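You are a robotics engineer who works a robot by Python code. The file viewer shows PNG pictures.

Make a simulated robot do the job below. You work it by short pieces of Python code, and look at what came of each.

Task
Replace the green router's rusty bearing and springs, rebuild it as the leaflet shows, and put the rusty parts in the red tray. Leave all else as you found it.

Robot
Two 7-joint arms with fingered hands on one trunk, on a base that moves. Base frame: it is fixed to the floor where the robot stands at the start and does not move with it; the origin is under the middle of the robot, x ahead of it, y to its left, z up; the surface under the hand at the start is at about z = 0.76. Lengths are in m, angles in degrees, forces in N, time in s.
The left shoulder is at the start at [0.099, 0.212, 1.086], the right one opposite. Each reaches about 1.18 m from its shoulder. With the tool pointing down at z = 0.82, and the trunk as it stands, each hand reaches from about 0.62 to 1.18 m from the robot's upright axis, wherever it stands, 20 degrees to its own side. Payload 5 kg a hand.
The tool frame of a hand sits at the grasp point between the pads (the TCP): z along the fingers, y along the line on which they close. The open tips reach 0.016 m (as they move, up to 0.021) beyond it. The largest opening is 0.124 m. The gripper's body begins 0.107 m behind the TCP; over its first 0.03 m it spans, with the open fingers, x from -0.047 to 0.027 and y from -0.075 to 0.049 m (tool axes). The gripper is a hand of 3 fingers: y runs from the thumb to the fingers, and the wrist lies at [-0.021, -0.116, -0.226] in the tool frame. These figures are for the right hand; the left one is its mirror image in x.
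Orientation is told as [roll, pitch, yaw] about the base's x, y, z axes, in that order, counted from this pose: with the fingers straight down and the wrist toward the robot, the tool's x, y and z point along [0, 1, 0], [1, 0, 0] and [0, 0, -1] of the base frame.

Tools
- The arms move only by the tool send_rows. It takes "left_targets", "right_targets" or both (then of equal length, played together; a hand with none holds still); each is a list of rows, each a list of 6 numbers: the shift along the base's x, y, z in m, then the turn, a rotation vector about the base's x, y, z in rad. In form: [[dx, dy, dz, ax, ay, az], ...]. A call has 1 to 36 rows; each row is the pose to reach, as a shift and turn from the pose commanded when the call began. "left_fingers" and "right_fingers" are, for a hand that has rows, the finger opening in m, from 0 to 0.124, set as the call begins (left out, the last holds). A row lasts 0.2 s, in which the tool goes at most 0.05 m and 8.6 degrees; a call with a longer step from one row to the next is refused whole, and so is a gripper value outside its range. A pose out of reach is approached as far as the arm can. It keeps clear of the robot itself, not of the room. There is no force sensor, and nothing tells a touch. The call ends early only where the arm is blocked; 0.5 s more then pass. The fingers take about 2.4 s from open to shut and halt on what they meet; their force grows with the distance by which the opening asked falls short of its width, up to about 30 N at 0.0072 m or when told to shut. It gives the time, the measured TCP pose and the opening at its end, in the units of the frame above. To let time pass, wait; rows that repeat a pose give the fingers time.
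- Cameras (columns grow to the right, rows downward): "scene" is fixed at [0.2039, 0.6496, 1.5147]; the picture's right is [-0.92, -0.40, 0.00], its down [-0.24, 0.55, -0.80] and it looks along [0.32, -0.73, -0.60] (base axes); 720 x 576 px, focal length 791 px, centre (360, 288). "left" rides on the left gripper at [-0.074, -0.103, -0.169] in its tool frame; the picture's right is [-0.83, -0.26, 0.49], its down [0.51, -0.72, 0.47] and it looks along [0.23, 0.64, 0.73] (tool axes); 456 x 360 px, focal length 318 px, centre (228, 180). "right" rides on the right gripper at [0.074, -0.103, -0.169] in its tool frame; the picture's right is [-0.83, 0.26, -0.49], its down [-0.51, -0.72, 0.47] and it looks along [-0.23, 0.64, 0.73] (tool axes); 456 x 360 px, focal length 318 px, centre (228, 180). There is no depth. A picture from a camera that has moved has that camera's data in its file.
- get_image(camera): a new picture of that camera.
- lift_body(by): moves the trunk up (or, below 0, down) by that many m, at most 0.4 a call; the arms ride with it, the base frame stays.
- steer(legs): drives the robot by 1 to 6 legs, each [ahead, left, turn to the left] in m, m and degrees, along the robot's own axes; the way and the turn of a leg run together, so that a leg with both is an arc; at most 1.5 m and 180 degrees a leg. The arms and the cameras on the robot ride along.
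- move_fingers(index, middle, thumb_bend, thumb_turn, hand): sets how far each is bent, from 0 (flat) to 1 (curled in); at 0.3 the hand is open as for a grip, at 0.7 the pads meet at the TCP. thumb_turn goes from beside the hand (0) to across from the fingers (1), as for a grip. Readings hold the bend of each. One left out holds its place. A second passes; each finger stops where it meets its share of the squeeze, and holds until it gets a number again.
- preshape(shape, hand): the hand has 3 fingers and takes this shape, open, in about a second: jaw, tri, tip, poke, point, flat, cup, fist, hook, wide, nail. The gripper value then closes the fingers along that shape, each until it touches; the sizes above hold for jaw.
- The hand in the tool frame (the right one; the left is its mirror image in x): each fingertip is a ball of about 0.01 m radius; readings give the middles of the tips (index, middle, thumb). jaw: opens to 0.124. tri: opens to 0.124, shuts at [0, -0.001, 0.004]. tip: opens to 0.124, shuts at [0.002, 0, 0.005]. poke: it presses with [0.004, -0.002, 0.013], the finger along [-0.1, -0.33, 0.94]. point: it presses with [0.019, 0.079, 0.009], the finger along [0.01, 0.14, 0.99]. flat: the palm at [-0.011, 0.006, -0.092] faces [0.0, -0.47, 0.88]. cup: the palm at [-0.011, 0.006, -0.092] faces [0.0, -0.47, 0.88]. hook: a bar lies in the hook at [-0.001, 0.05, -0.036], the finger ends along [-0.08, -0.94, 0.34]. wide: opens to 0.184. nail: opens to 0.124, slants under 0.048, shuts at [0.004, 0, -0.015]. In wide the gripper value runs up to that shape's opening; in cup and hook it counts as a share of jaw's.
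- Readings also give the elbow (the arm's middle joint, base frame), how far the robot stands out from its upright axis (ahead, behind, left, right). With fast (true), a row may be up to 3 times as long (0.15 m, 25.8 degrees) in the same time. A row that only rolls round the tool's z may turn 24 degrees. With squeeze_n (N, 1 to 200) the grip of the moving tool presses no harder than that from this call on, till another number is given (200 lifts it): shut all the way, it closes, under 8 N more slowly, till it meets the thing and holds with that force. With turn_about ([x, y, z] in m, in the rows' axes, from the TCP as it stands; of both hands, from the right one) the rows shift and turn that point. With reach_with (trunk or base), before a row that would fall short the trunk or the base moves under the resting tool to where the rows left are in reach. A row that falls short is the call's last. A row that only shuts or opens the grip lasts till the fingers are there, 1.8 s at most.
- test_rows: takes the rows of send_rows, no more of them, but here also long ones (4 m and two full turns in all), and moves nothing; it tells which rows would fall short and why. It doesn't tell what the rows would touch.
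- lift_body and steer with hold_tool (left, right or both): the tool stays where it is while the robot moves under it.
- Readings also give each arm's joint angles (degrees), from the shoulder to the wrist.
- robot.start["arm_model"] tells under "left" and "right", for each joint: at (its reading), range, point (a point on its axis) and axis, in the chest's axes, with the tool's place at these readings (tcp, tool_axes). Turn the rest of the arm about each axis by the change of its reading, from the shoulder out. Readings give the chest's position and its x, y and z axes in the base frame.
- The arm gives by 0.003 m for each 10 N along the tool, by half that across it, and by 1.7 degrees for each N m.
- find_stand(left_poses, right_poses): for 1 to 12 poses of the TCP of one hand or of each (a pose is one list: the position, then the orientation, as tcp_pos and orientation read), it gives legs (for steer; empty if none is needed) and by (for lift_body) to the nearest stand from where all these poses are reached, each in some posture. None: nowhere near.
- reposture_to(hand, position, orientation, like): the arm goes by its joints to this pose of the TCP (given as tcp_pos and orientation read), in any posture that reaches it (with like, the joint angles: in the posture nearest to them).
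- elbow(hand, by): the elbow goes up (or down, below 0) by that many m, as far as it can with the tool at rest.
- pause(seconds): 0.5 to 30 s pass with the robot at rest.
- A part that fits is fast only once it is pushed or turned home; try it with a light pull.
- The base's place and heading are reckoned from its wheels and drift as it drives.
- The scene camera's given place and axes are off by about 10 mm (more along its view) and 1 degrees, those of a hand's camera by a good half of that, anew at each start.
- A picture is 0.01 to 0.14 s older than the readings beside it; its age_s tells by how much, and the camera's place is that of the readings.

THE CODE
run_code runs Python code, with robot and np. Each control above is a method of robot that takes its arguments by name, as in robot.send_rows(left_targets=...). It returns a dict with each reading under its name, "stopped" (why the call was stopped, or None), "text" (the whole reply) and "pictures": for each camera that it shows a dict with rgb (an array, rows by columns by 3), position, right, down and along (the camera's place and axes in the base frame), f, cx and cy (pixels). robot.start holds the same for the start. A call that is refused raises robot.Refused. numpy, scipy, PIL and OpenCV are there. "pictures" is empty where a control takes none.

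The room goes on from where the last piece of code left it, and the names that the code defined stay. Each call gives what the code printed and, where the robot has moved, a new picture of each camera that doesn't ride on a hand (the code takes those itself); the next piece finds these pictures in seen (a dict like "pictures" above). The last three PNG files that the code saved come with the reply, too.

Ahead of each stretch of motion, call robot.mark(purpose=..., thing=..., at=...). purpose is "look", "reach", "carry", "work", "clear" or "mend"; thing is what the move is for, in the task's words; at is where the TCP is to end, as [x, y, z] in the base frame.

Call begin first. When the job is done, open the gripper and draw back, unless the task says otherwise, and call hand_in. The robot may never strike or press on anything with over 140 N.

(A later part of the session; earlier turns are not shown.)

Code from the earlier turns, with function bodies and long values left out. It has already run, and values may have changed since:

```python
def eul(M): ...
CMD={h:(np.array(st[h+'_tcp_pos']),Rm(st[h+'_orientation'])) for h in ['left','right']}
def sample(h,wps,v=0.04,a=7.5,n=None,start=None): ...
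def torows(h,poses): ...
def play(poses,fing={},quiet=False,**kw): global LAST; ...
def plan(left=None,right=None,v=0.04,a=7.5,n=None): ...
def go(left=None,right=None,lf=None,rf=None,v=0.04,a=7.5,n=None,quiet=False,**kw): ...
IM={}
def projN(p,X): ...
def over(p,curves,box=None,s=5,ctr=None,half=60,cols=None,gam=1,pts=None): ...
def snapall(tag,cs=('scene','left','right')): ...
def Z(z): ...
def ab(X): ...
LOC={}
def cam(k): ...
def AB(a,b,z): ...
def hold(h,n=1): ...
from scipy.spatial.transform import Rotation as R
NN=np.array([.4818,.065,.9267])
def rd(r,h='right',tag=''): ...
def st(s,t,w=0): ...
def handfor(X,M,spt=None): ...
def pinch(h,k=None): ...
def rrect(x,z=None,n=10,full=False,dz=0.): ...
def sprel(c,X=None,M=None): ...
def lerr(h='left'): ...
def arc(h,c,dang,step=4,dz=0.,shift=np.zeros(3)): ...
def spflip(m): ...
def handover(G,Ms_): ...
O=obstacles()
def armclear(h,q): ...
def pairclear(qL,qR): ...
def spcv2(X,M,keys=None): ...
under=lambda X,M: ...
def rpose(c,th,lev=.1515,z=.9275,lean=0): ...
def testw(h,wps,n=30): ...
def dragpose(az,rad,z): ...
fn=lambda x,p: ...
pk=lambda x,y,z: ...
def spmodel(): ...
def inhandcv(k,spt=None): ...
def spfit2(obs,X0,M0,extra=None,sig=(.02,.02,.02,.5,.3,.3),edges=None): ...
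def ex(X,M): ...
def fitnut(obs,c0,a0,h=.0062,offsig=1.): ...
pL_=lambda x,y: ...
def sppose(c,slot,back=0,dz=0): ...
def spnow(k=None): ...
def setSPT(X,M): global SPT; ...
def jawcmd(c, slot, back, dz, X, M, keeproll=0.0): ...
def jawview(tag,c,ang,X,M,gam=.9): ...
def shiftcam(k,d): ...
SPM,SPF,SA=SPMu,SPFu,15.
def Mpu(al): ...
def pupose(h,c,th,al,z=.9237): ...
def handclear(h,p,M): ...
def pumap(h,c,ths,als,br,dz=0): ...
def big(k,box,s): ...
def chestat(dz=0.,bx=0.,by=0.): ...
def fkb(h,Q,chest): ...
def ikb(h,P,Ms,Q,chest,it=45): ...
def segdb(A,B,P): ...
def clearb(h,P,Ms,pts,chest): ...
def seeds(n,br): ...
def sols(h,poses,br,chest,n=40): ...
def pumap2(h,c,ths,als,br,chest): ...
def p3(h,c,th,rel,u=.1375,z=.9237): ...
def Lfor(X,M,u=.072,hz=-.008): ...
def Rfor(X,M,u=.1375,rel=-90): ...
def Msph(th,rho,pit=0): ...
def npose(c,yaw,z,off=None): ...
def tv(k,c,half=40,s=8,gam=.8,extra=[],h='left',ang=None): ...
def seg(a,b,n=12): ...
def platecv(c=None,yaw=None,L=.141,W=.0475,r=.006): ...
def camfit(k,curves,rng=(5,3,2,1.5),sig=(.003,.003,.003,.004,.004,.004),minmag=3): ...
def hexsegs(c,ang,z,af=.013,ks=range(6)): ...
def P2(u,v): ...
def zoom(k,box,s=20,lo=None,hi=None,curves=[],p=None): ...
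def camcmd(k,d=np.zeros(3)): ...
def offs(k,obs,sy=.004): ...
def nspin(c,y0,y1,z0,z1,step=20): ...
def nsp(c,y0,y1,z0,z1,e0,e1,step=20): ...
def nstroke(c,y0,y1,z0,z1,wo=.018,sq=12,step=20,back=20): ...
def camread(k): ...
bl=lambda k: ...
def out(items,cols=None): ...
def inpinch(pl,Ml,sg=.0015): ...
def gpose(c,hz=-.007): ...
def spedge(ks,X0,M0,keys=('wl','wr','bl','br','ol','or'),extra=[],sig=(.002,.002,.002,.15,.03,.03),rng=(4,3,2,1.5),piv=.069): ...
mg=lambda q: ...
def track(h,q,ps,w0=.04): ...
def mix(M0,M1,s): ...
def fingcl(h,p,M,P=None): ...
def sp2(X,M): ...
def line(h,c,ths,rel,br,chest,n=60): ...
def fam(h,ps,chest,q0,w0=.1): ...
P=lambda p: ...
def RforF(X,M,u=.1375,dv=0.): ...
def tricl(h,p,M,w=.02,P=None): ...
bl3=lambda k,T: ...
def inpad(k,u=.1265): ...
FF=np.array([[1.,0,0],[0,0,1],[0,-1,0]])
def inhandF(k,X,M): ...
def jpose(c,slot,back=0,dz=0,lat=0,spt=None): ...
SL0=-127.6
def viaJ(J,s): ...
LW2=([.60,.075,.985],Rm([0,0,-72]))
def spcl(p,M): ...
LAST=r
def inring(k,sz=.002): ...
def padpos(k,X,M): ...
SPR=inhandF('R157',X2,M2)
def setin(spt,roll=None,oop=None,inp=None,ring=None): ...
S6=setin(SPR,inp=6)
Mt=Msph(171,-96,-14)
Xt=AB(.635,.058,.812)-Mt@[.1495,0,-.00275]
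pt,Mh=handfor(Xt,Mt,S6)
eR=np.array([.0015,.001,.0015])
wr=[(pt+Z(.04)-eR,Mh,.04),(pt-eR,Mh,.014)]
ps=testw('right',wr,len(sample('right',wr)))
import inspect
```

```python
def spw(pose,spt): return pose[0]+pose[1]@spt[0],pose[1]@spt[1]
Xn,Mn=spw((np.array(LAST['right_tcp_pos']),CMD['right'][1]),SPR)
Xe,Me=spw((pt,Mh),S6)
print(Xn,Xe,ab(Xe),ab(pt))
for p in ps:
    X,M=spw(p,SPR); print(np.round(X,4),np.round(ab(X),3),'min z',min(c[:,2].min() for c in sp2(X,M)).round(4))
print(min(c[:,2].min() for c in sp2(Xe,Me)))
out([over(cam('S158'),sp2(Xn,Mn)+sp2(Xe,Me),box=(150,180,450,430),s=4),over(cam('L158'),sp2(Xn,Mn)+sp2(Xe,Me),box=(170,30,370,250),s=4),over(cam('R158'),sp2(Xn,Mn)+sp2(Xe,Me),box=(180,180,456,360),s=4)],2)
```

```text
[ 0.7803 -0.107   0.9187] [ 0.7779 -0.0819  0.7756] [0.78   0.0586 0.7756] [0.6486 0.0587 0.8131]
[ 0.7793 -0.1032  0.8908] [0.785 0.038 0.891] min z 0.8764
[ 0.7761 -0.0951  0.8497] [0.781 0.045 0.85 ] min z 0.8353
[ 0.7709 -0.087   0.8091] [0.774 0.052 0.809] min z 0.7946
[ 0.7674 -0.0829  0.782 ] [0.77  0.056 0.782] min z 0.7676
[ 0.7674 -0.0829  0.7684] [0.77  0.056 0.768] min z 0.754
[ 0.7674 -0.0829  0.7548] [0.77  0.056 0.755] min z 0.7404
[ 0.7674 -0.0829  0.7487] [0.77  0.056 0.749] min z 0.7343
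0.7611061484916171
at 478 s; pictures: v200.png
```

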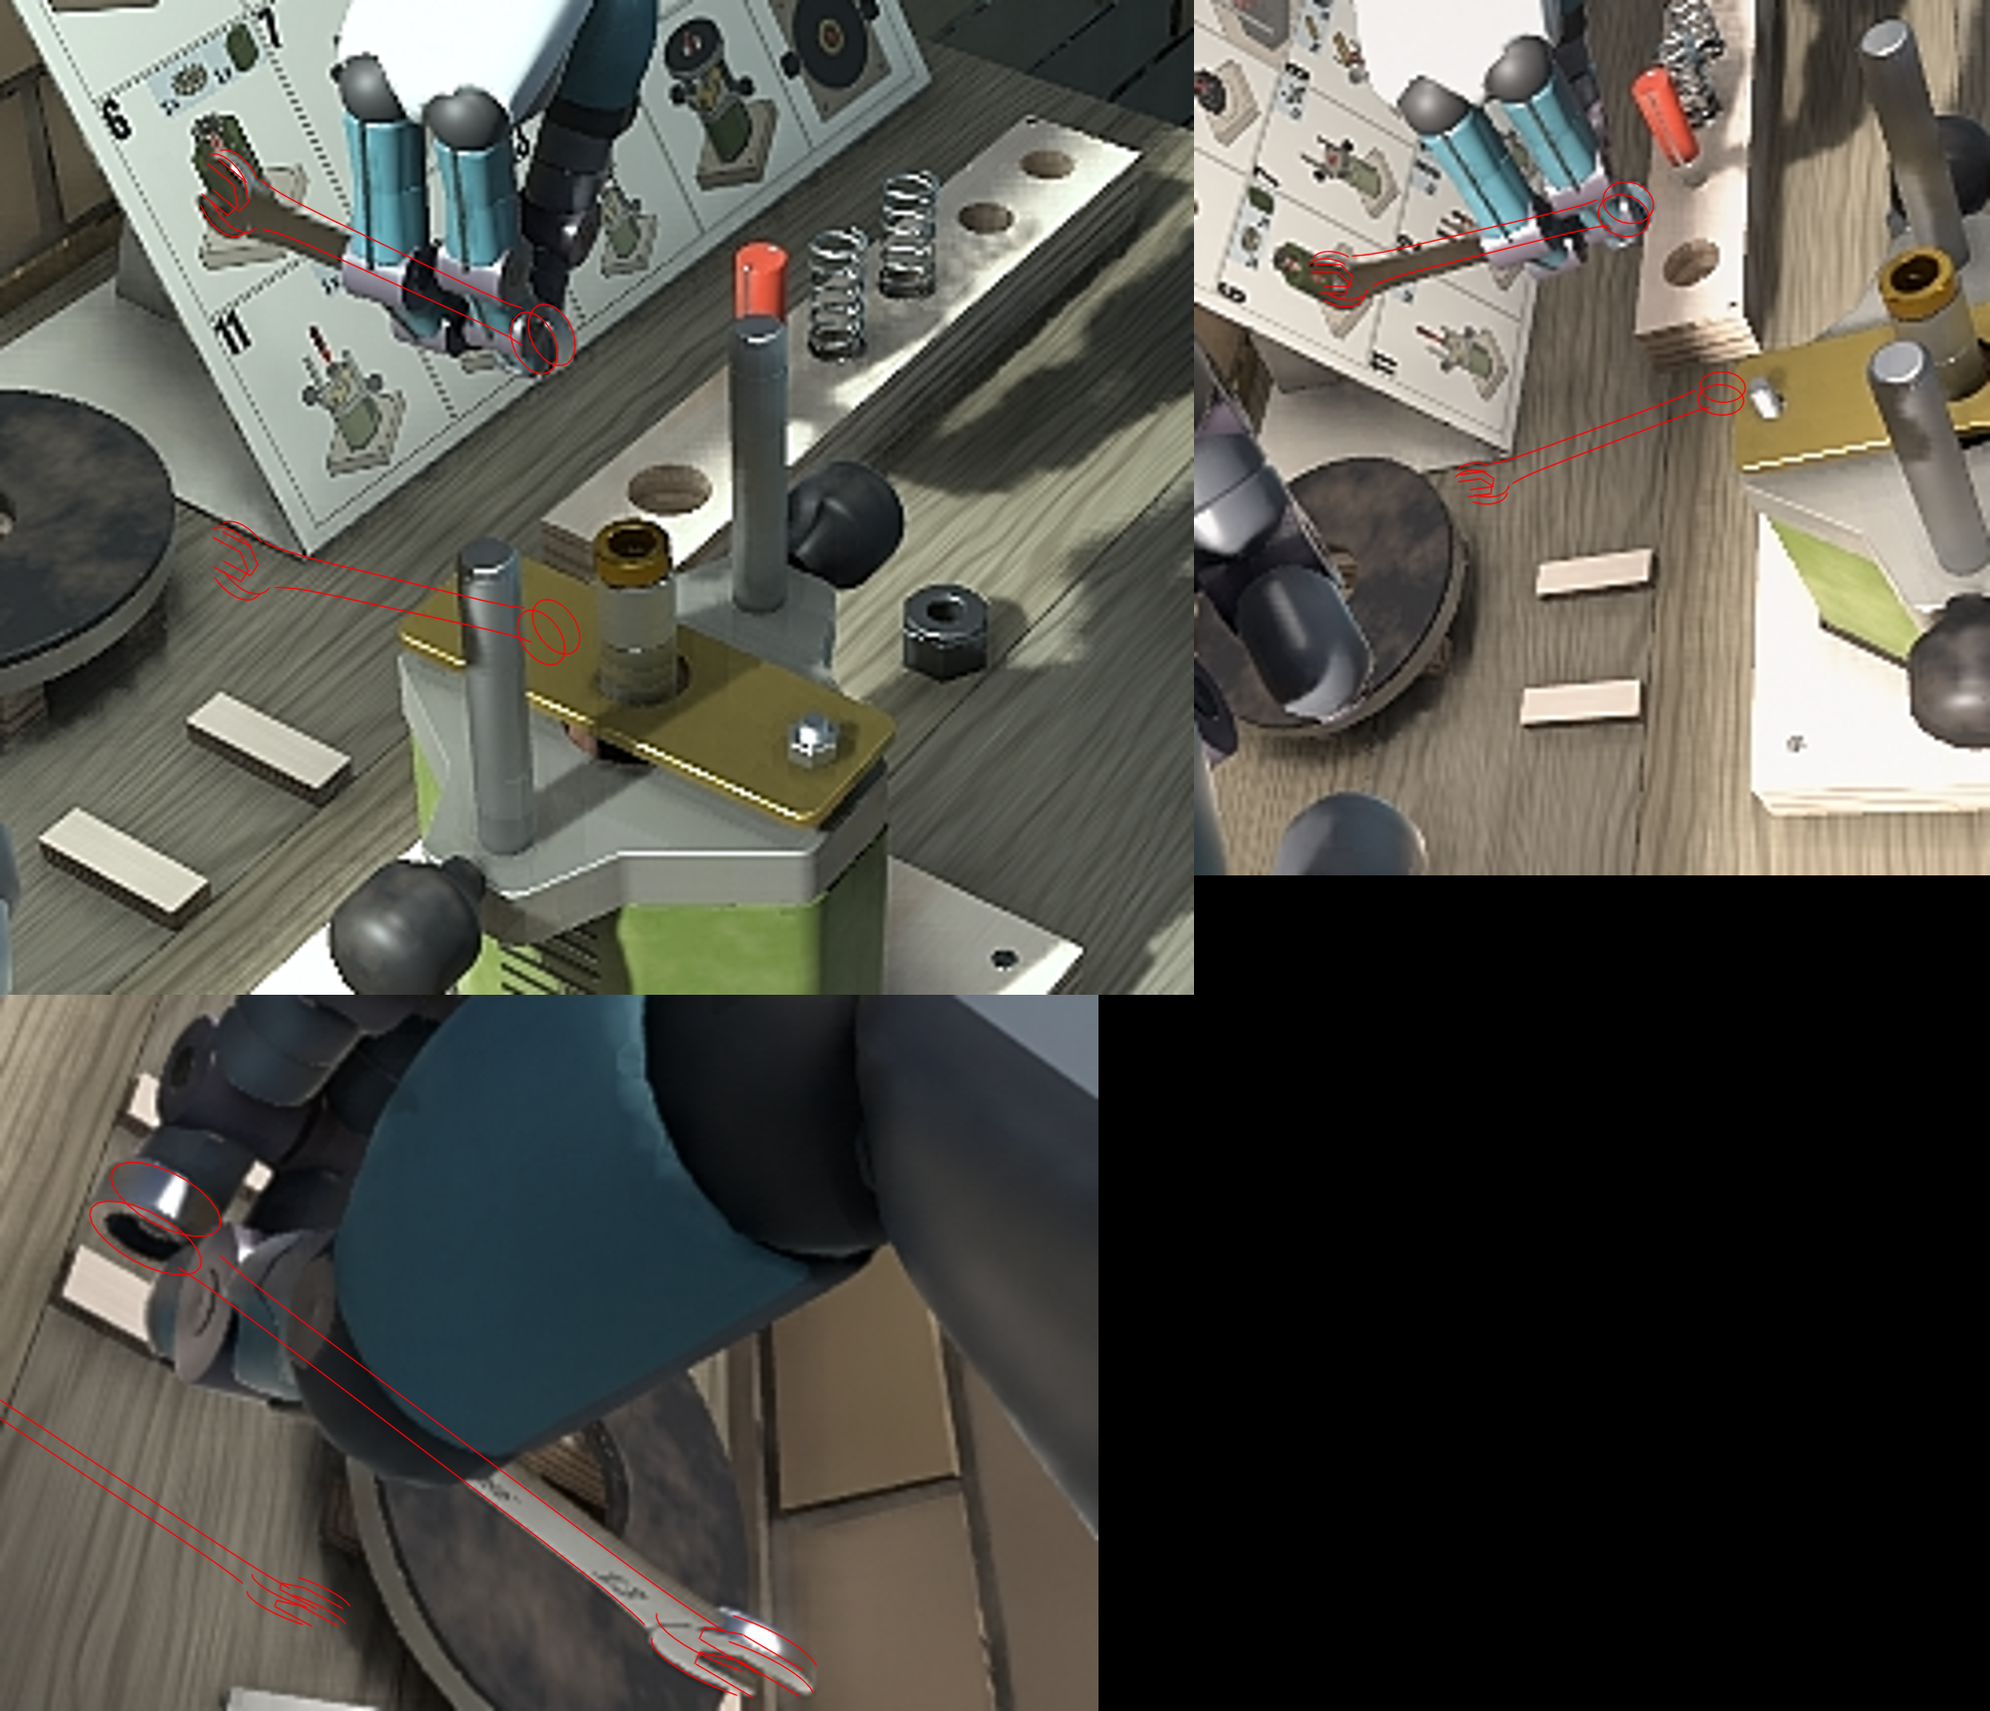

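```python
robot.mark(purpose='mend',thing='spanner (re-centre it in the grip against the bench)',at=[float(x) for x in pt])
r=play({'right':ps},quiet=True);rd(r);print(r['right_fingertips'])
snapall(159)
Xe,Me=spw((np.array(LAST['right_tcp_pos']),CMD['right'][1]),S6)
out([over(cam('S159'),sp2(Xe,Me),box=(150,230,400,400),s=4),over(cam('L159'),sp2(Xe,Me),box=(200,70,360,200),s=6),over(cam('R159'),sp2(Xe,Me),box=(180,180,456,360),s=4)],2)
```

```text
t 480.1 w 0.0028 [0.6479, -0.0596, 0.8149] [19.7, 0.9, 88.0] err [ 0.8 -0.4  3.3] [0.0106, 0.0092, 0.0038] [0.0003, -0.0111, 0.0014] None 
[[0.0106, 0.0092, 0.0038], [-0.0127, 0.0073, 0.003], [0.0003, -0.0111, 0.0014]]
at 480 s; pictures: scene, v201.png
```

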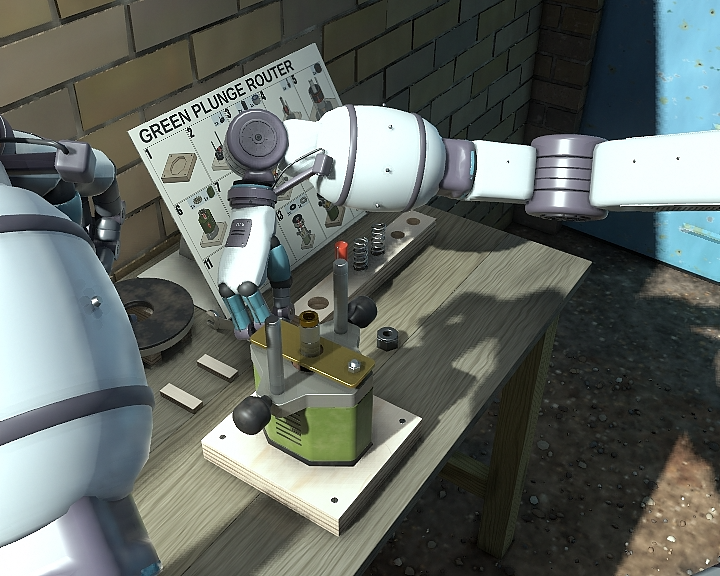

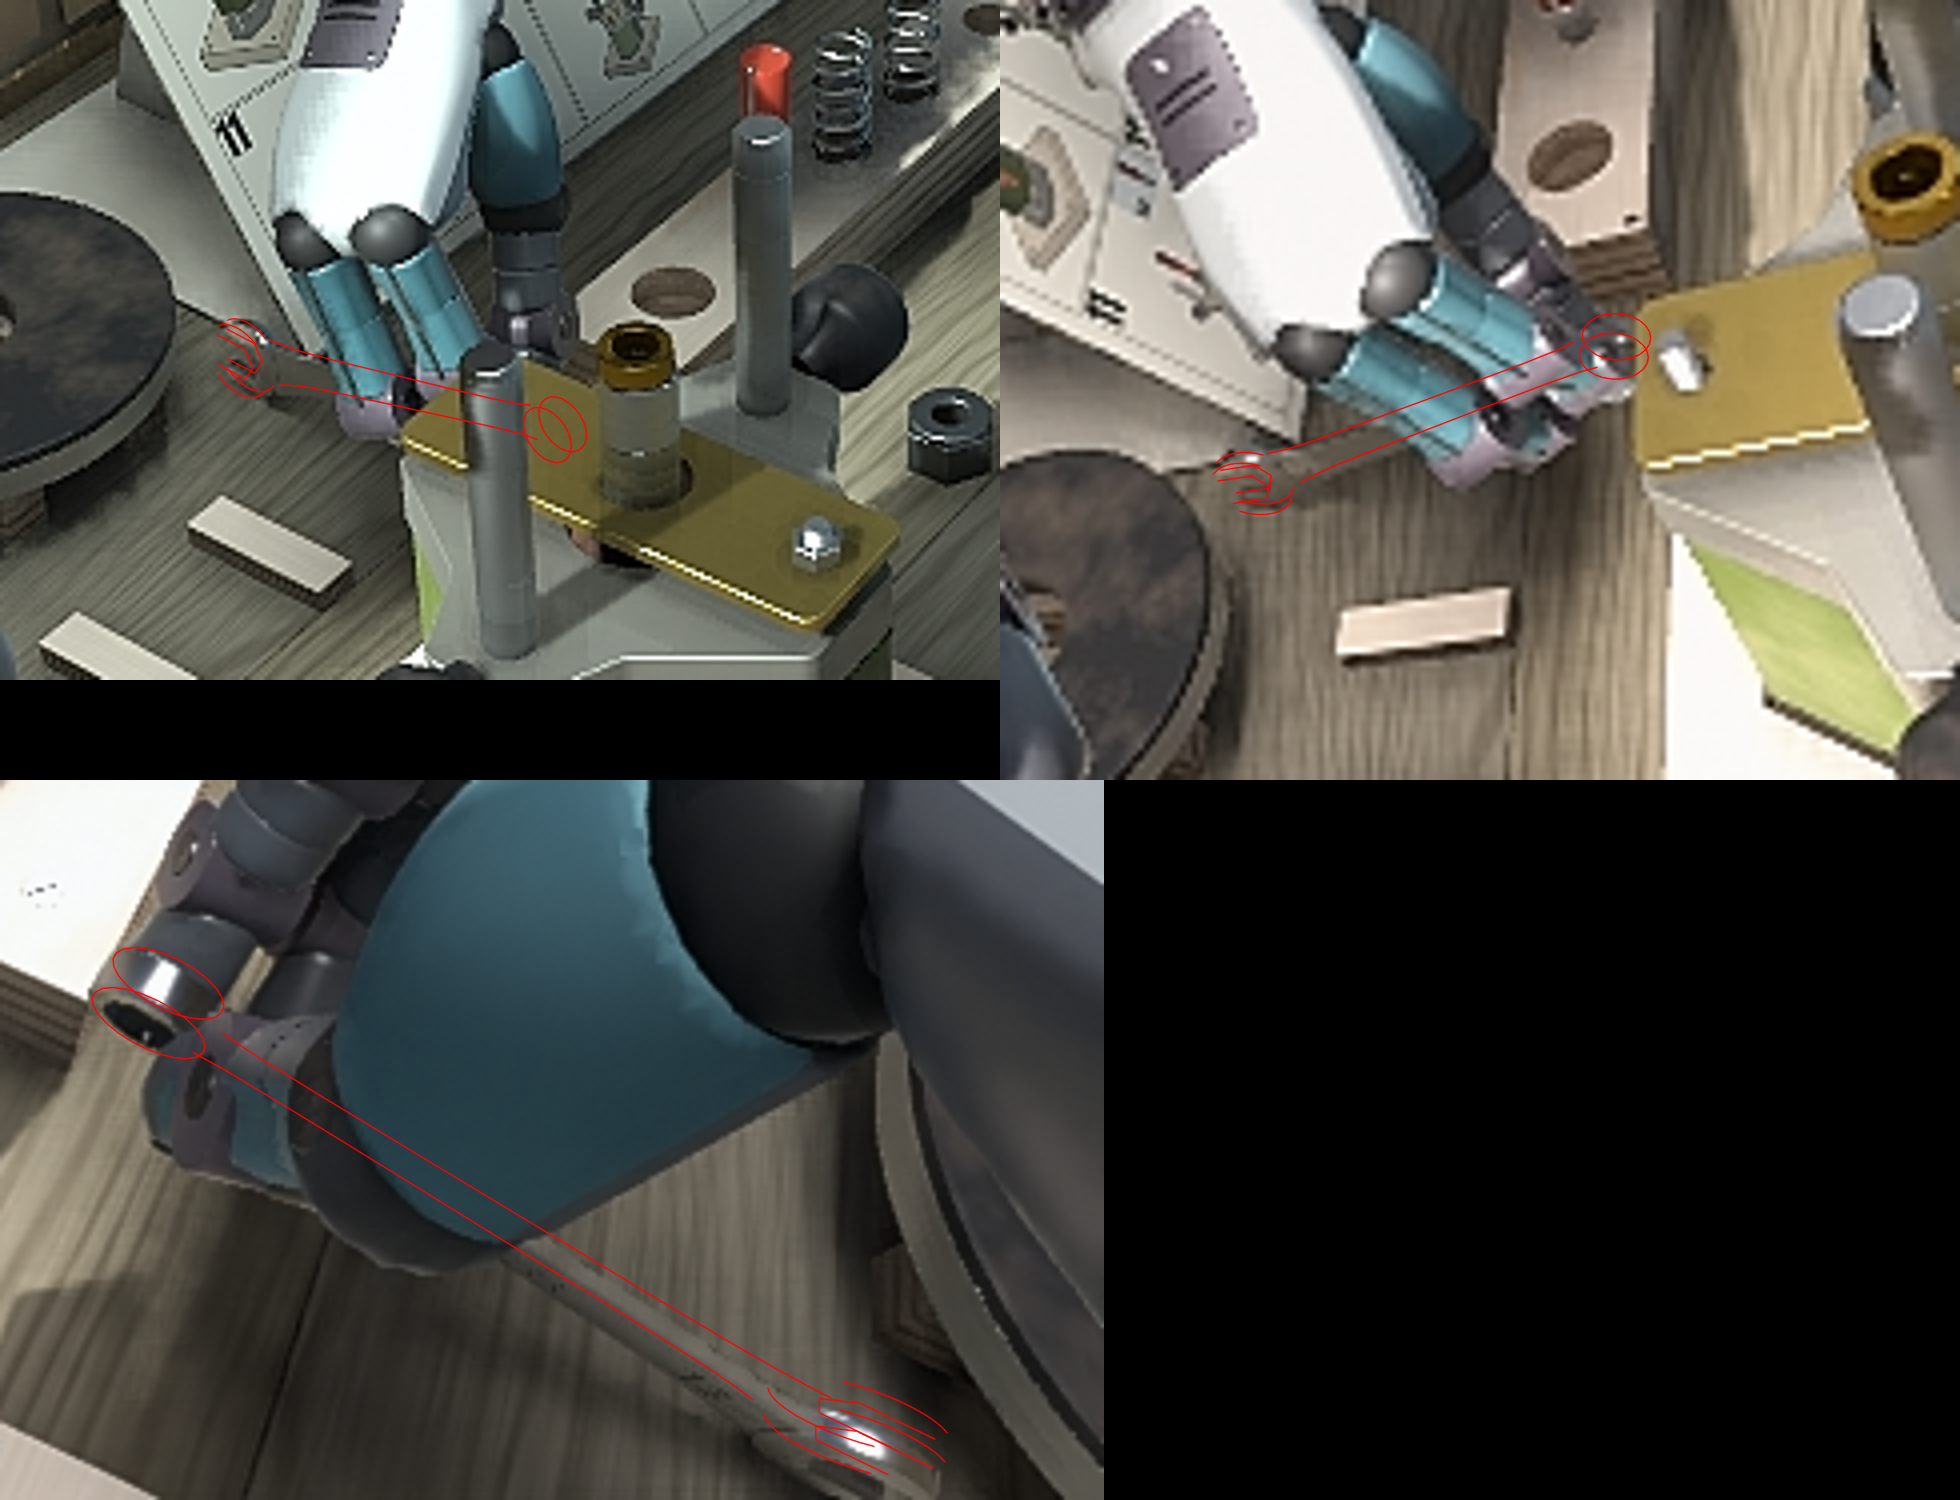

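```python
out([zoom('R159',(355,320,425,360),14),zoom('R159',(195,215,245,260),14),zoom('S159',(195,298,235,336),20),zoom('L159',(226,136,260,162),26)],2)
```

```text
at 480 s; pictures: v202.png
```

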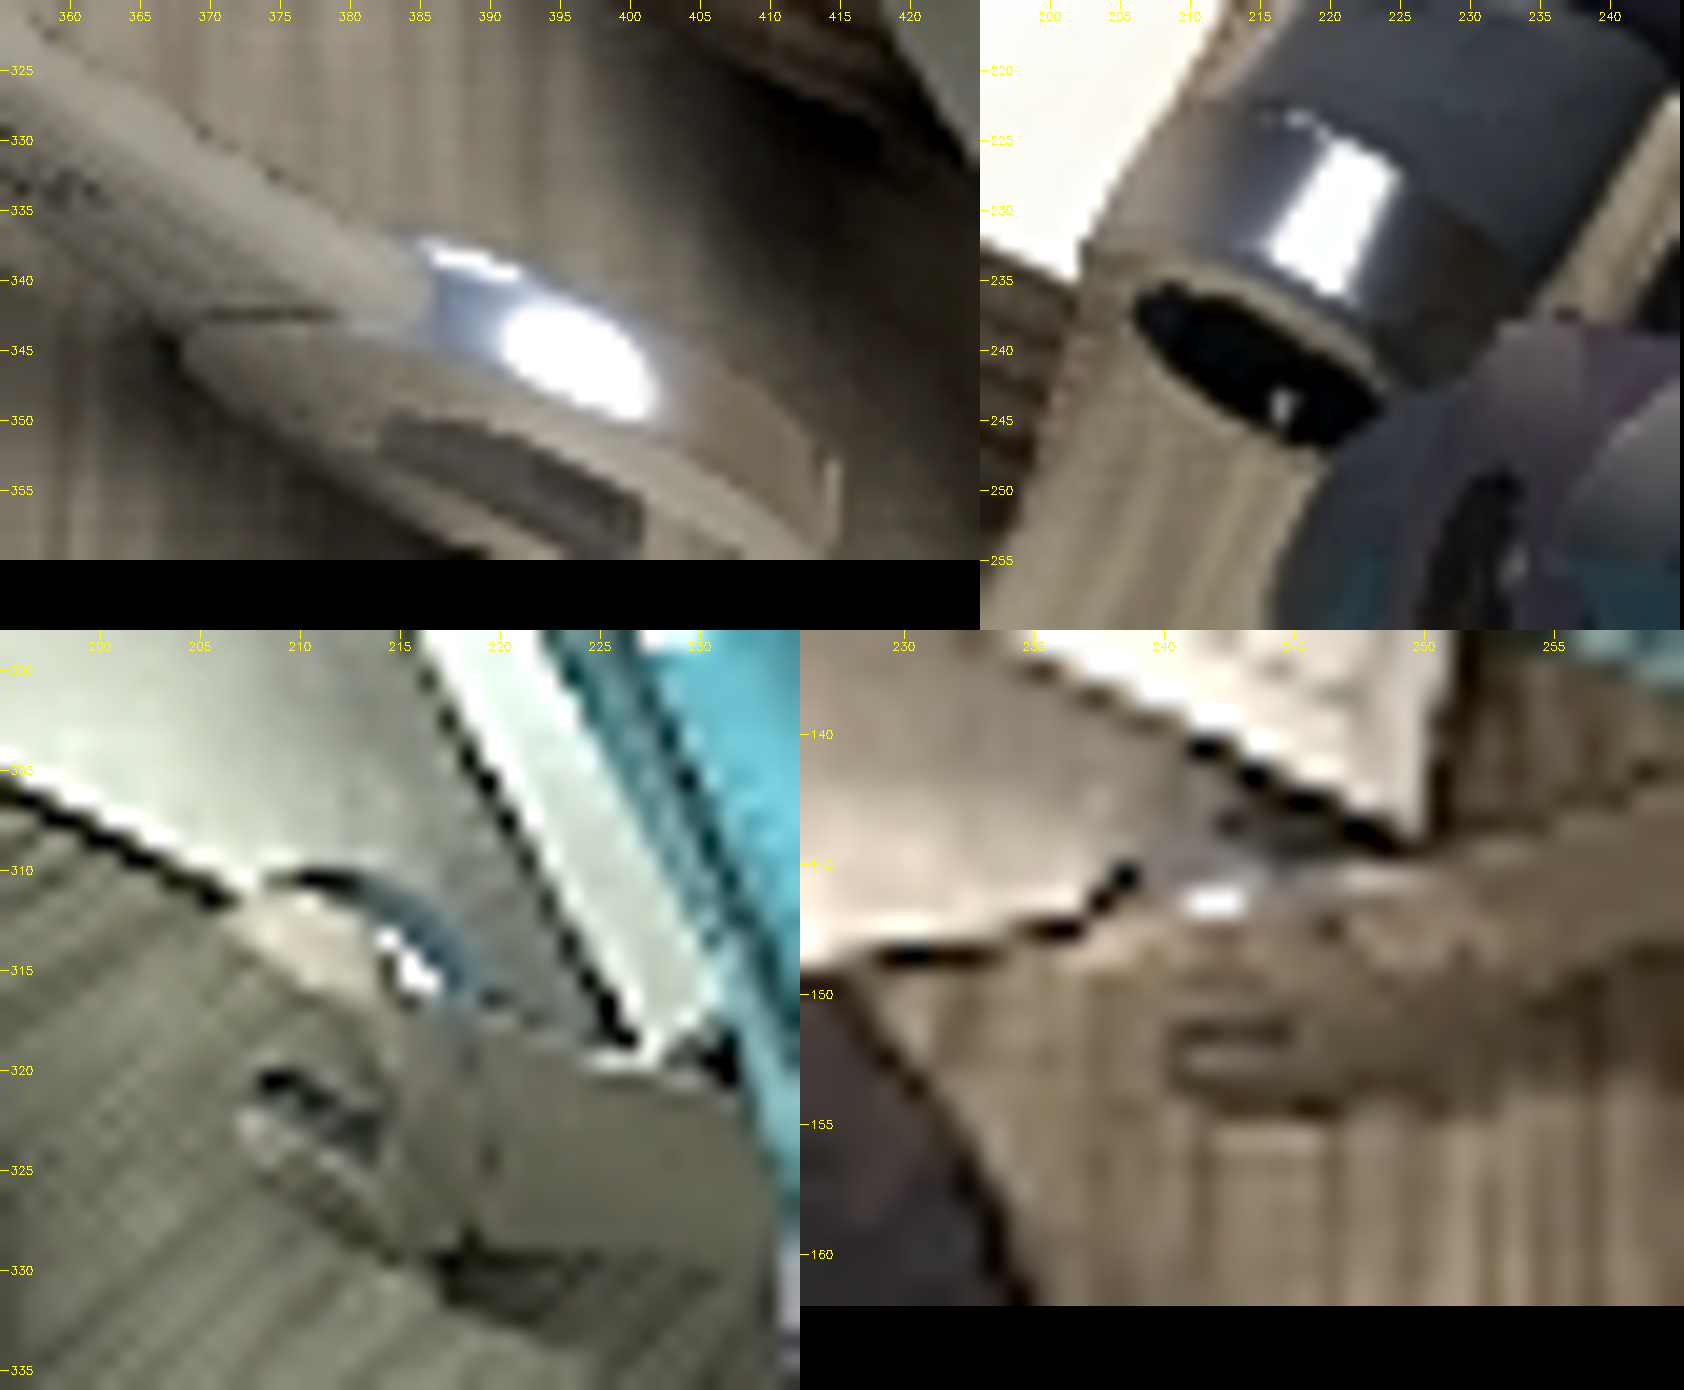

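```python
LOC['R159']=camread('R159');LOC['L159']=camread('L159')
for k in ['R159','S159','L159']:
    print(k,{nm:projN(cam(k),Xe+Me@SPF[nm]).round(1).tolist() for nm in ['tl','tr','tlb','trb','apex','cl','cr','ring','ringb']})
print(IM['R159']['last']['right_orientation'],eul(IM['R159']['cmd'][1]))
```

```text
R159 {'tl': [403.0, 352.9], 'tr': [415.2, 351.0], 'tlb': [403.5, 347.4], 'trb': [415.6, 345.2], 'apex': [384.7, 341.2], 'cl': [384.3, 344.3], 'cr': [394.4, 342.2], 'ring': [216.3, 240.9], 'ringb': [221.3, 231.0]}
S159 {'tl': [206.4, 320.0], 'tr': [206.1, 311.9], 'tlb': [204.5, 321.2], 'trb': [204.2, 313.1], 'apex': [215.4, 320.5], 'cl': [213.8, 323.4], 'cr': [213.7, 315.9], 'ring': [290.6, 336.1], 'ringb': [286.8, 338.8]}
L159 {'tl': [239.3, 153.1], 'tr': [236.4, 149.0], 'tlb': [238.9, 154.5], 'trb': [236.1, 150.4], 'apex': [245.2, 149.8], 'cl': [245.1, 151.9], 'cr': [242.5, 148.1], 'ring': [302.8, 126.7], 'ringb': [302.3, 129.9]}
[19.7, 0.9, 88.0] [20.1983  0.8632 87.9817]
at 480 s; pictures: none, as the robot has not moved
```

```python
obs=[('R159','tr',414.6,359.2),('R159','trb',414.7,352.8),('R159','tlb',401.2,355.3),('R159','ring',214.8,241.2),('S159','tlb',207,322.7,1),('S159','trb',206.6,312.5,1),('L159','tlb',240.2,152.8,1.),('L159','trb',236.5,148.3,1.)]
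X,M=spfit2(obs,Xe,Me,extra=inring('R159'));SPRn=inhandF('R159',X,M);padpos('R159',X,M)
print(min(c[:,2].min() for c in sp2(X,M)))
out([zoom('R159',(355,320,425,360),14,curves=sp2(X,M)),zoom('R159',(195,215,245,260),14,curves=sp2(X,M)),zoom('S159',(195,298,235,336),20,curves=sp2(X,M)),zoom('L159',(226,136,260,162),26,curves=sp2(X,M))],2)
```

```text
res [-1.7 -0.9 -0.9  0.3  1.5  0.   1.2  0.6  0.5 -3.   0.5 -0.8 -0.5 -0.4  0.3  0.2  0.8 -0.   0.3] sd [0.0003 0.0003 0.0005 0.0286 0.0036 0.0076]
X [ 0.7757 -0.0883  0.7767] roll,pitch,yaw [-94.3 -14.4 169.3]
R159 ring mid in tool [0.0128 0.0005 0.0056] seat [-0.1345 -0.0209 -0.0087] rot [-7.4  8.2  5.5]
tips in spanner frame (u,v,w from mid-plane) mm [[148.5, -0.4, -9.1], [125.2, 1.2, -10.4], [135.2, -4.2, 9.1]]
0.762236684181257
at 480 s; pictures: v203.png
```

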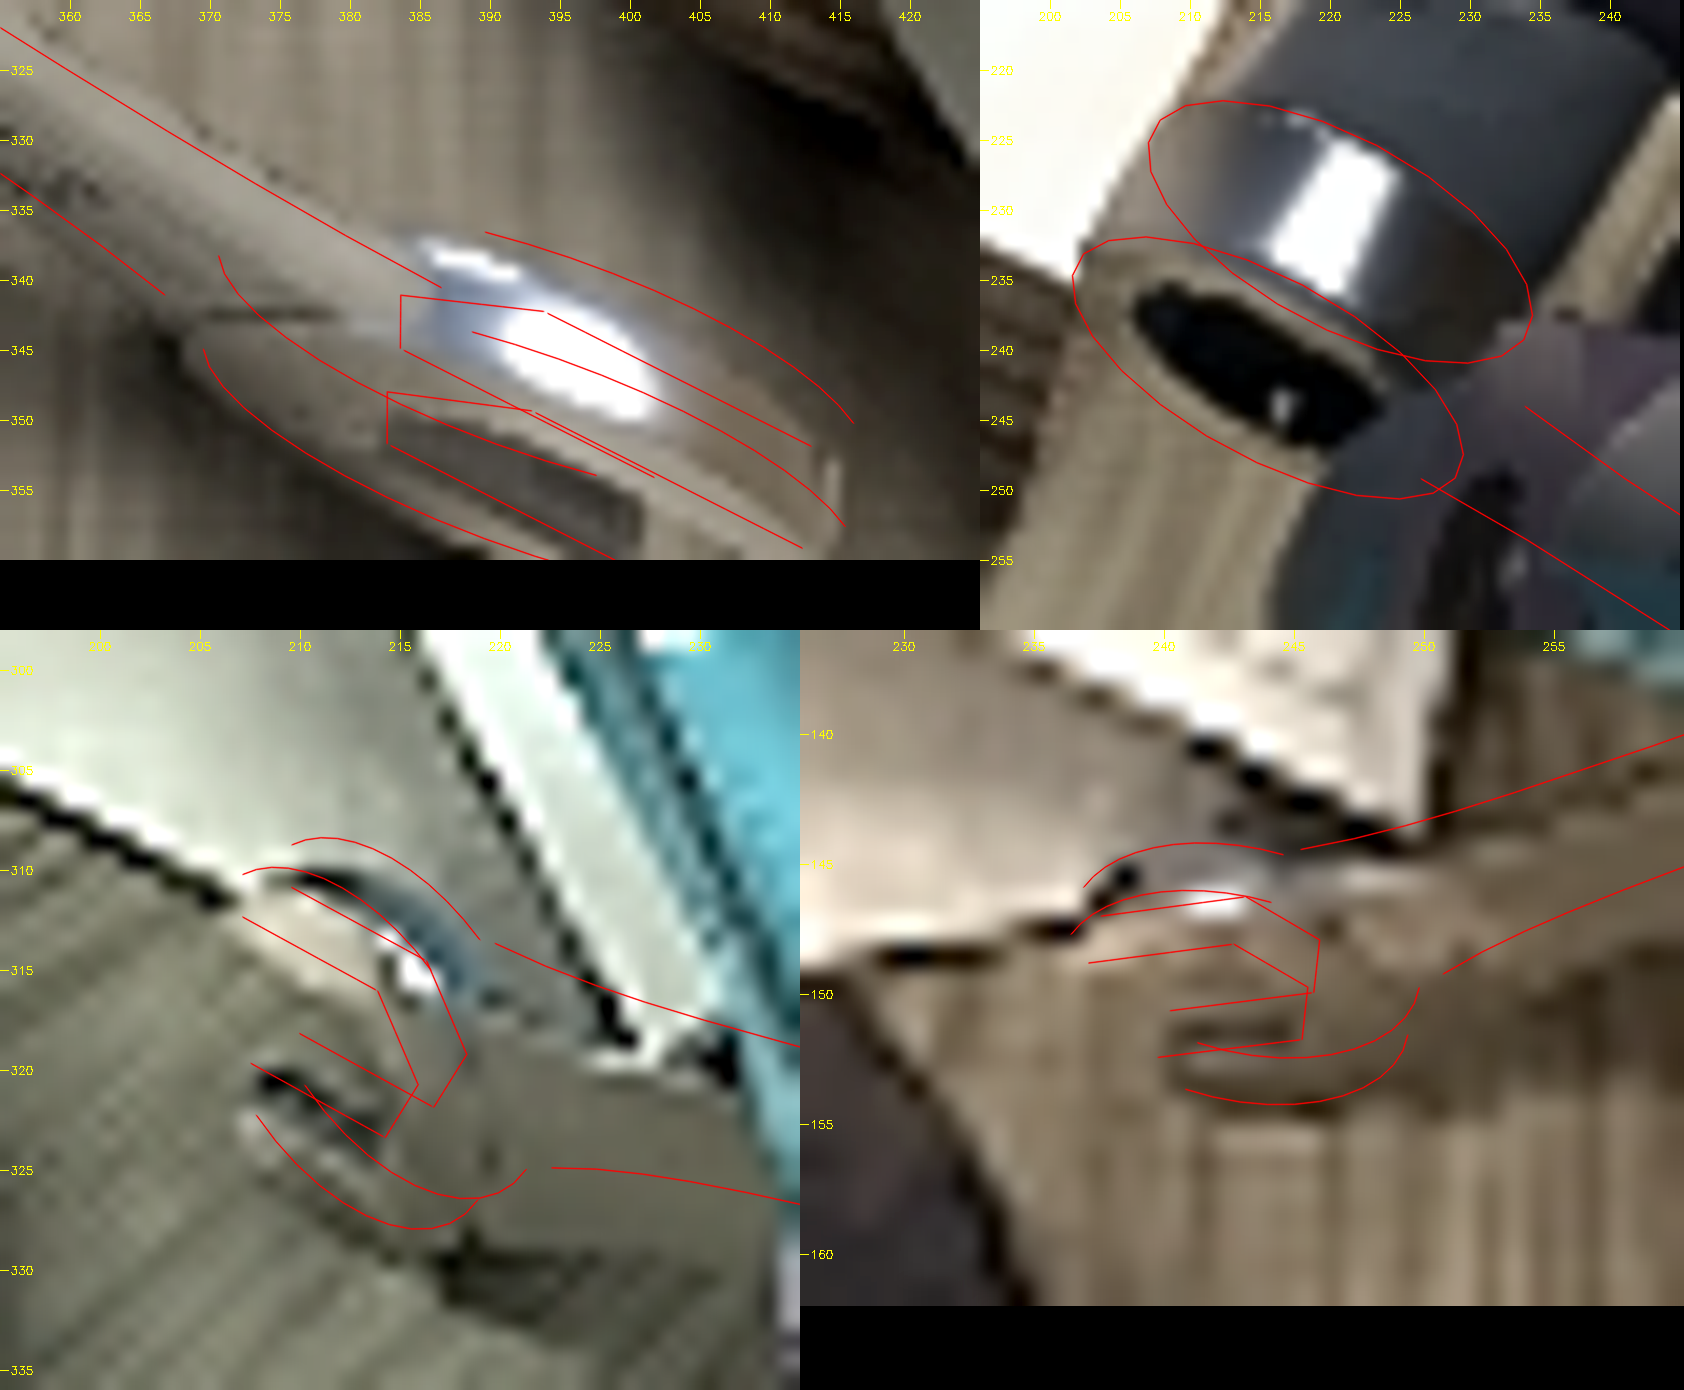

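```python
SPR=setin(SPRn,roll=-8.5,inp=4.5)
M0=CMD['right'][1];pE=jpose(NN,SL0,.026,.007)
print(pE[0],eul(pE[1]))
wps=[viaJ((.765,-.100,.87),.04),viaJ((.69,-.125,.955),.2),viaJ((.53,-.115,.985),.55),viaJ((.462,-.04,.975),.82),viaJ((.455,.03,.945),.97),pE]
ps=sample('right',wps,v=.045,a=8);print(len(ps))
r=robot.test_rows(right_targets=torows('right',ps[:36]));print(r['text'].split('fingertips at')[0][:900])
print(LAST['right_joints'] if 'right_joints' in LAST else [k for k in LAST])
```

```text
[ 0.3549 -0.035   0.9286] [140.7333  78.1895 -96.9793]
17
every row is in reach
right 
['stopped', 'text', 'clock', 'left_tcp_pos', 'left_orientation', 'left_gripper_width', 'left_shape', 'left_bend', 'left_fingertips', 'left_joint angles', 'left_elbow', 'right_tcp_pos', 'right_orientation', 'right_gripper_width', 'right_shape', 'right_bend', 'right_fingertips', 'right_joint angles', 'right_elbow', "right joints allow a turn about the tool's z of", 'trunk travel left (down, up)', 'robot x, y, heading', 'stands out', 'chest position', 'chest axes', 'pictures']
at 480 s; pictures: scene
```

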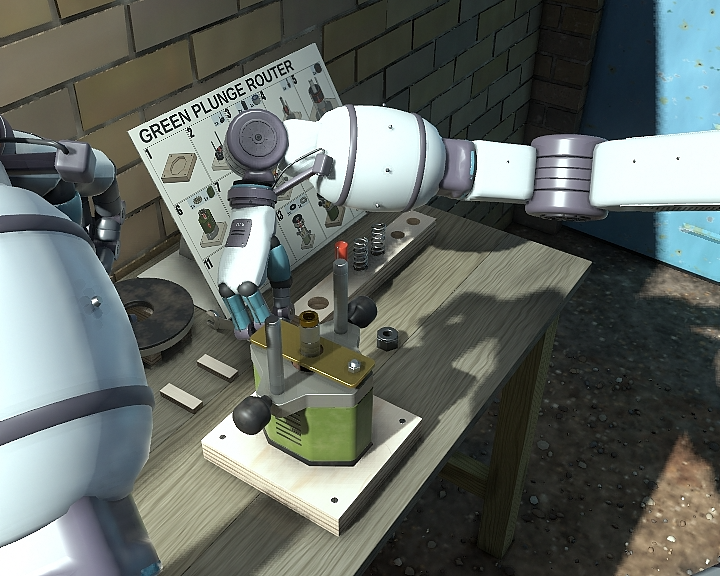

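```python
qR=np.array(LAST['right_joint angles']);qL=np.array(LAST['left_joint angles']);print(qR,qL,LAST['chest position'])
print(list(O))
tr=track('right',qR,ps)
for (p,M),(q,e) in zip(ps,tr):
    X,Ms=spw((p,M),SPR)
    print(p.round(3),'jaw',X.round(3),'ab',ab(X).round(3)[:2],'q',q.round(0),'e',np.round(e,3),'arm',round(armclear('right',q),3),'fing',round(tricl('right',p,M,.006),3),'sp',round(spcl(p,M),3))
```

```text
[ 91.2  25.  -51.5  71.1  95.  -91.8 -43.6] [101.8  45.3 -37.4  91.   95.2 -96.  -30.1] [-0.0534, 0.0004, 1.177]
['cols', 'body', 'leaf', 'rack']
[ 0.644 -0.063  0.838] jaw [ 0.772 -0.091  0.798] ab [0.776 0.048] q [ 95.  27. -56.  73.  99. -91. -42.] e 0.0 arm 0.061 fing 0.047 sp 0.003
[ 0.639 -0.069  0.881] jaw [ 0.767 -0.097  0.844] ab [0.772 0.042] q [100.  29. -61.  75. 103. -91. -40.] e 0.0 arm 0.066 fing 0.042 sp 0.018
[ 0.623 -0.079  0.917] jaw [ 0.753 -0.105  0.884] ab [0.759 0.032] q [105.  32. -66.  80. 106. -91. -37.] e 0.0 arm 0.075 fing 0.045 sp 0.048
[ 0.591 -0.093  0.943] jaw [ 0.723 -0.115  0.918] ab [0.732 0.016] q [112.  36. -73.  87. 107. -91. -35.] e 0.0 arm 0.07 fing 0.045 sp 0.053
[ 0.559 -0.108  0.97 ] jaw [ 0.693 -0.124  0.952] ab [0.704 0.002] q [119.  38. -80.  94. 108. -91. -32.] e 0.0 arm 0.052 fing 0.043 sp 0.065
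[ 0.526 -0.115  0.973] jaw [ 0.662 -0.124  0.962] ab [ 0.674 -0.004] q [124.  39. -87. 101. 107. -91. -30.] e 0.0 arm 0.031 fing 0.036 sp 0.069
[ 0.494 -0.12   0.974] jaw [ 0.631 -0.123  0.969] ab [ 0.642 -0.008] q [129.  39. -93. 107. 106. -91. -27.] e 0.0 arm 0.026 fing 0.033 sp 0.073
[ 0.462 -0.126  0.974] jaw [ 0.598 -0.121  0.975] ab [ 0.61  -0.012] q [134.  38. -98. 113. 104. -92. -24.] e 0.0 arm 0.042 fing 0.056 sp 0.077
[ 0.43  -0.132  0.975] jaw [ 0.565 -0.118  0.981] ab [ 0.578 -0.015] q [ 138.   36. -103.  119.  102.  -93.  -21.] e 0.0 arm 0.072 fing 0.08 sp 0.078
[ 0.398 -0.138  0.975] jaw [ 0.532 -0.115  0.985] ab [ 0.544 -0.018] q [ 142.   33. -107.  125.  101.  -94.  -17.] e 0.0 arm 0.102 fing 0.107 sp 0.078
[ 0.382 -0.129  0.972] jaw [ 0.514 -0.096  0.984] ab [ 0.523 -0.003] q [ 144.   27. -110.  127.  100.  -95.  -13.] e 0.0 arm 0.103 fing 0.116 sp 0.068
[ 0.367 -0.118  0.969] jaw [ 0.496 -0.077  0.982] ab [0.502 0.013] q [ 146.   21. -114.  129.   99.  -96.  -10.] e 0.0 arm 0.108 fing 0.124 sp 0.062
[ 0.352 -0.108  0.965] jaw [ 0.478 -0.057  0.979] ab [0.481 0.03 ] q [ 148.   14. -117.  130.   99.  -97.   -6.] e 0.0 arm 0.118 fing 0.136 sp 0.054
[ 0.339 -0.096  0.961] jaw [ 0.462 -0.036  0.973] ab [0.461 0.047] q [ 149.    6. -120.  130.   99.  -98.   -3.] e 0.0 arm 0.127 fing 0.146 sp 0.053
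[ 0.341 -0.071  0.95 ] jaw [ 0.459 -0.003  0.96 ] ab [0.452 0.079] q [ 149.   -3. -124.  127.  100.  -99.   -2.] e 0.0 arm 0.122 fing 0.137 sp 0.032
[ 0.342 -0.046  0.938] jaw [0.455 0.03  0.945] ab [0.442 0.111] q [ 148.  -11. -126.  124.  100. -101.   -2.] e 0.0 arm 0.107 fing 0.123 sp 0.014
[ 0.355 -0.035  0.929] jaw [0.466 0.044 0.933] ab [0.45  0.127] q [ 147.  -14. -128.  121.   98. -103.   -4.] e 0.0 arm 0.092 fing 0.107 sp 0.001
at 480 s; pictures: none, as the robot has not moved
```

```python
print(LW2)
wps=[viaJ((.762,-.092,.865),.04),viaJ((.69,-.122,.955),.2),viaJ((.53,-.115,.985),.55),viaJ((.462,-.04,.975),.82),viaJ((.455,.03,.948),.97),pE]
ps=sample('right',wps,v=.045,a=8);N=len(ps)
pl=hold('left',7)+sample('left',[([.615,.11,1.05],None),LW2],n=N-7)
trR=track('right',qR,ps);trL=track('left',qL,pl)
for i in range(N): print(i,pl[i][0].round(3),round(pairclear(trL[i][0],trR[i][0]),3),round(armclear('left',trL[i][0]),3),round(fingcl('left',*pl[i]),3) , round(spcl(*ps[i]),3))
r=robot.test_rows(right_targets=torows('right',ps),left_targets=torows('left',pl));print(r['text'].split('fingertips at')[0][:500])
```

```text
([0.6, 0.075, 0.985], array([[ 0.9511,  0.309 ,  0.    ],
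       [ 0.309 , -0.9511,  0.    ],
       [ 0.    ,  0.    , -1.    ]]))
0 [0.64  0.251 1.098] 0.306 0.209 0.175 0.006
1 [0.64  0.251 1.098] 0.276 0.209 0.175 0.023
2 [0.64  0.251 1.098] 0.257 0.209 0.175 0.053
3 [0.64  0.251 1.098] 0.251 0.209 0.175 0.048
4 [0.64  0.251 1.098] 0.251 0.209 0.175 0.065
5 [0.64  0.251 1.098] 0.251 0.209 0.175 0.068
6 [0.64  0.251 1.098] 0.237 0.209 0.175 0.072
7 [0.638 0.237 1.093] 0.218 0.197 0.162 0.076
8 [0.634 0.213 1.085] 0.204 0.179 0.142 0.078
9 [0.629 0.19  1.077] 0.204 0.163 0.123 0.078
10 [0.625 0.167 1.069] 0.187 0.148 0.105 0.067
11 [0.621 0.143 1.061] 0.167 0.136 0.092 0.062
12 [0.617 0.12  1.053] 0.165 0.127 0.082 0.053
13 [0.612 0.103 1.038] 0.152 0.113 0.061 0.052
14 [0.607 0.092 1.016] 0.127 0.095 0.04 0.033
15 [0.602 0.08  0.995] 0.108 0.08 0.022 0.016
16 [0.6   0.075 0.985] 0.094 0.074 0.016 0.001
every row is in reach
left
at 480 s; pictures: scene
```

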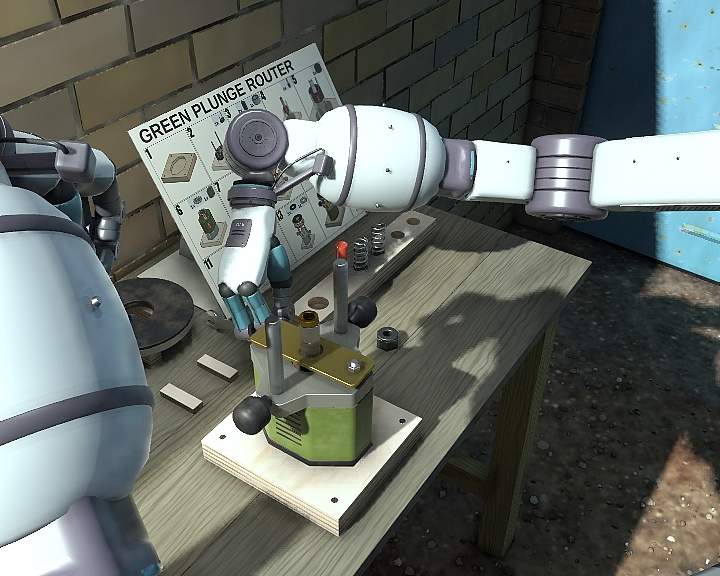

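```python
robot.mark(purpose='carry',thing='spanner to the near plate nut',at=[float(x) for x in pE[0]])
r=play({'right':ps,'left':pl},quiet=True);rd(r);rd(r,'left');print(r['right_fingertips'],r['right_joint angles'])
snapall(160);LOC['R160']=camread('R160');LOC['L160']=camread('L160')
Xe,Me=spw((np.array(LAST['right_tcp_pos']),CMD['right'][1]),SPR)
out([over(cam('S160'),sp2(Xe,Me),box=(280,280,530,450),s=4),over(cam('L160'),sp2(Xe,Me),box=(0,0,456,360),s=2),over(cam('R160'),sp2(Xe,Me),box=(180,180,456,360),s=4)],2)
```

```text
t 483.9 w 0.0028 [0.3561, -0.035, 0.9319] [140.2, 78.1, -97.8] err [1.2 0.  3.3] [0.0134, 0.0076, 0.0042] [-0.0009, -0.0094, 0.0031] None 
 t 483.9 w 0.0179 [0.5976, 0.0752, 0.9875] [0.0, 0.2, -72.1] err [-2.4  0.2  2.5] [-0.0054, 0.019, -0.0135] [-0.0034, -0.0198, -0.0164] None 
[[0.0134, 0.0076, 0.0042], [-0.0131, 0.009, 0.0038], [-0.0009, -0.0094, 0.0031]] [138.3, -6.9, -122.2, 120.6, 93.5, -115.0, -2.9]
at 484 s; pictures: scene, v204.png
```

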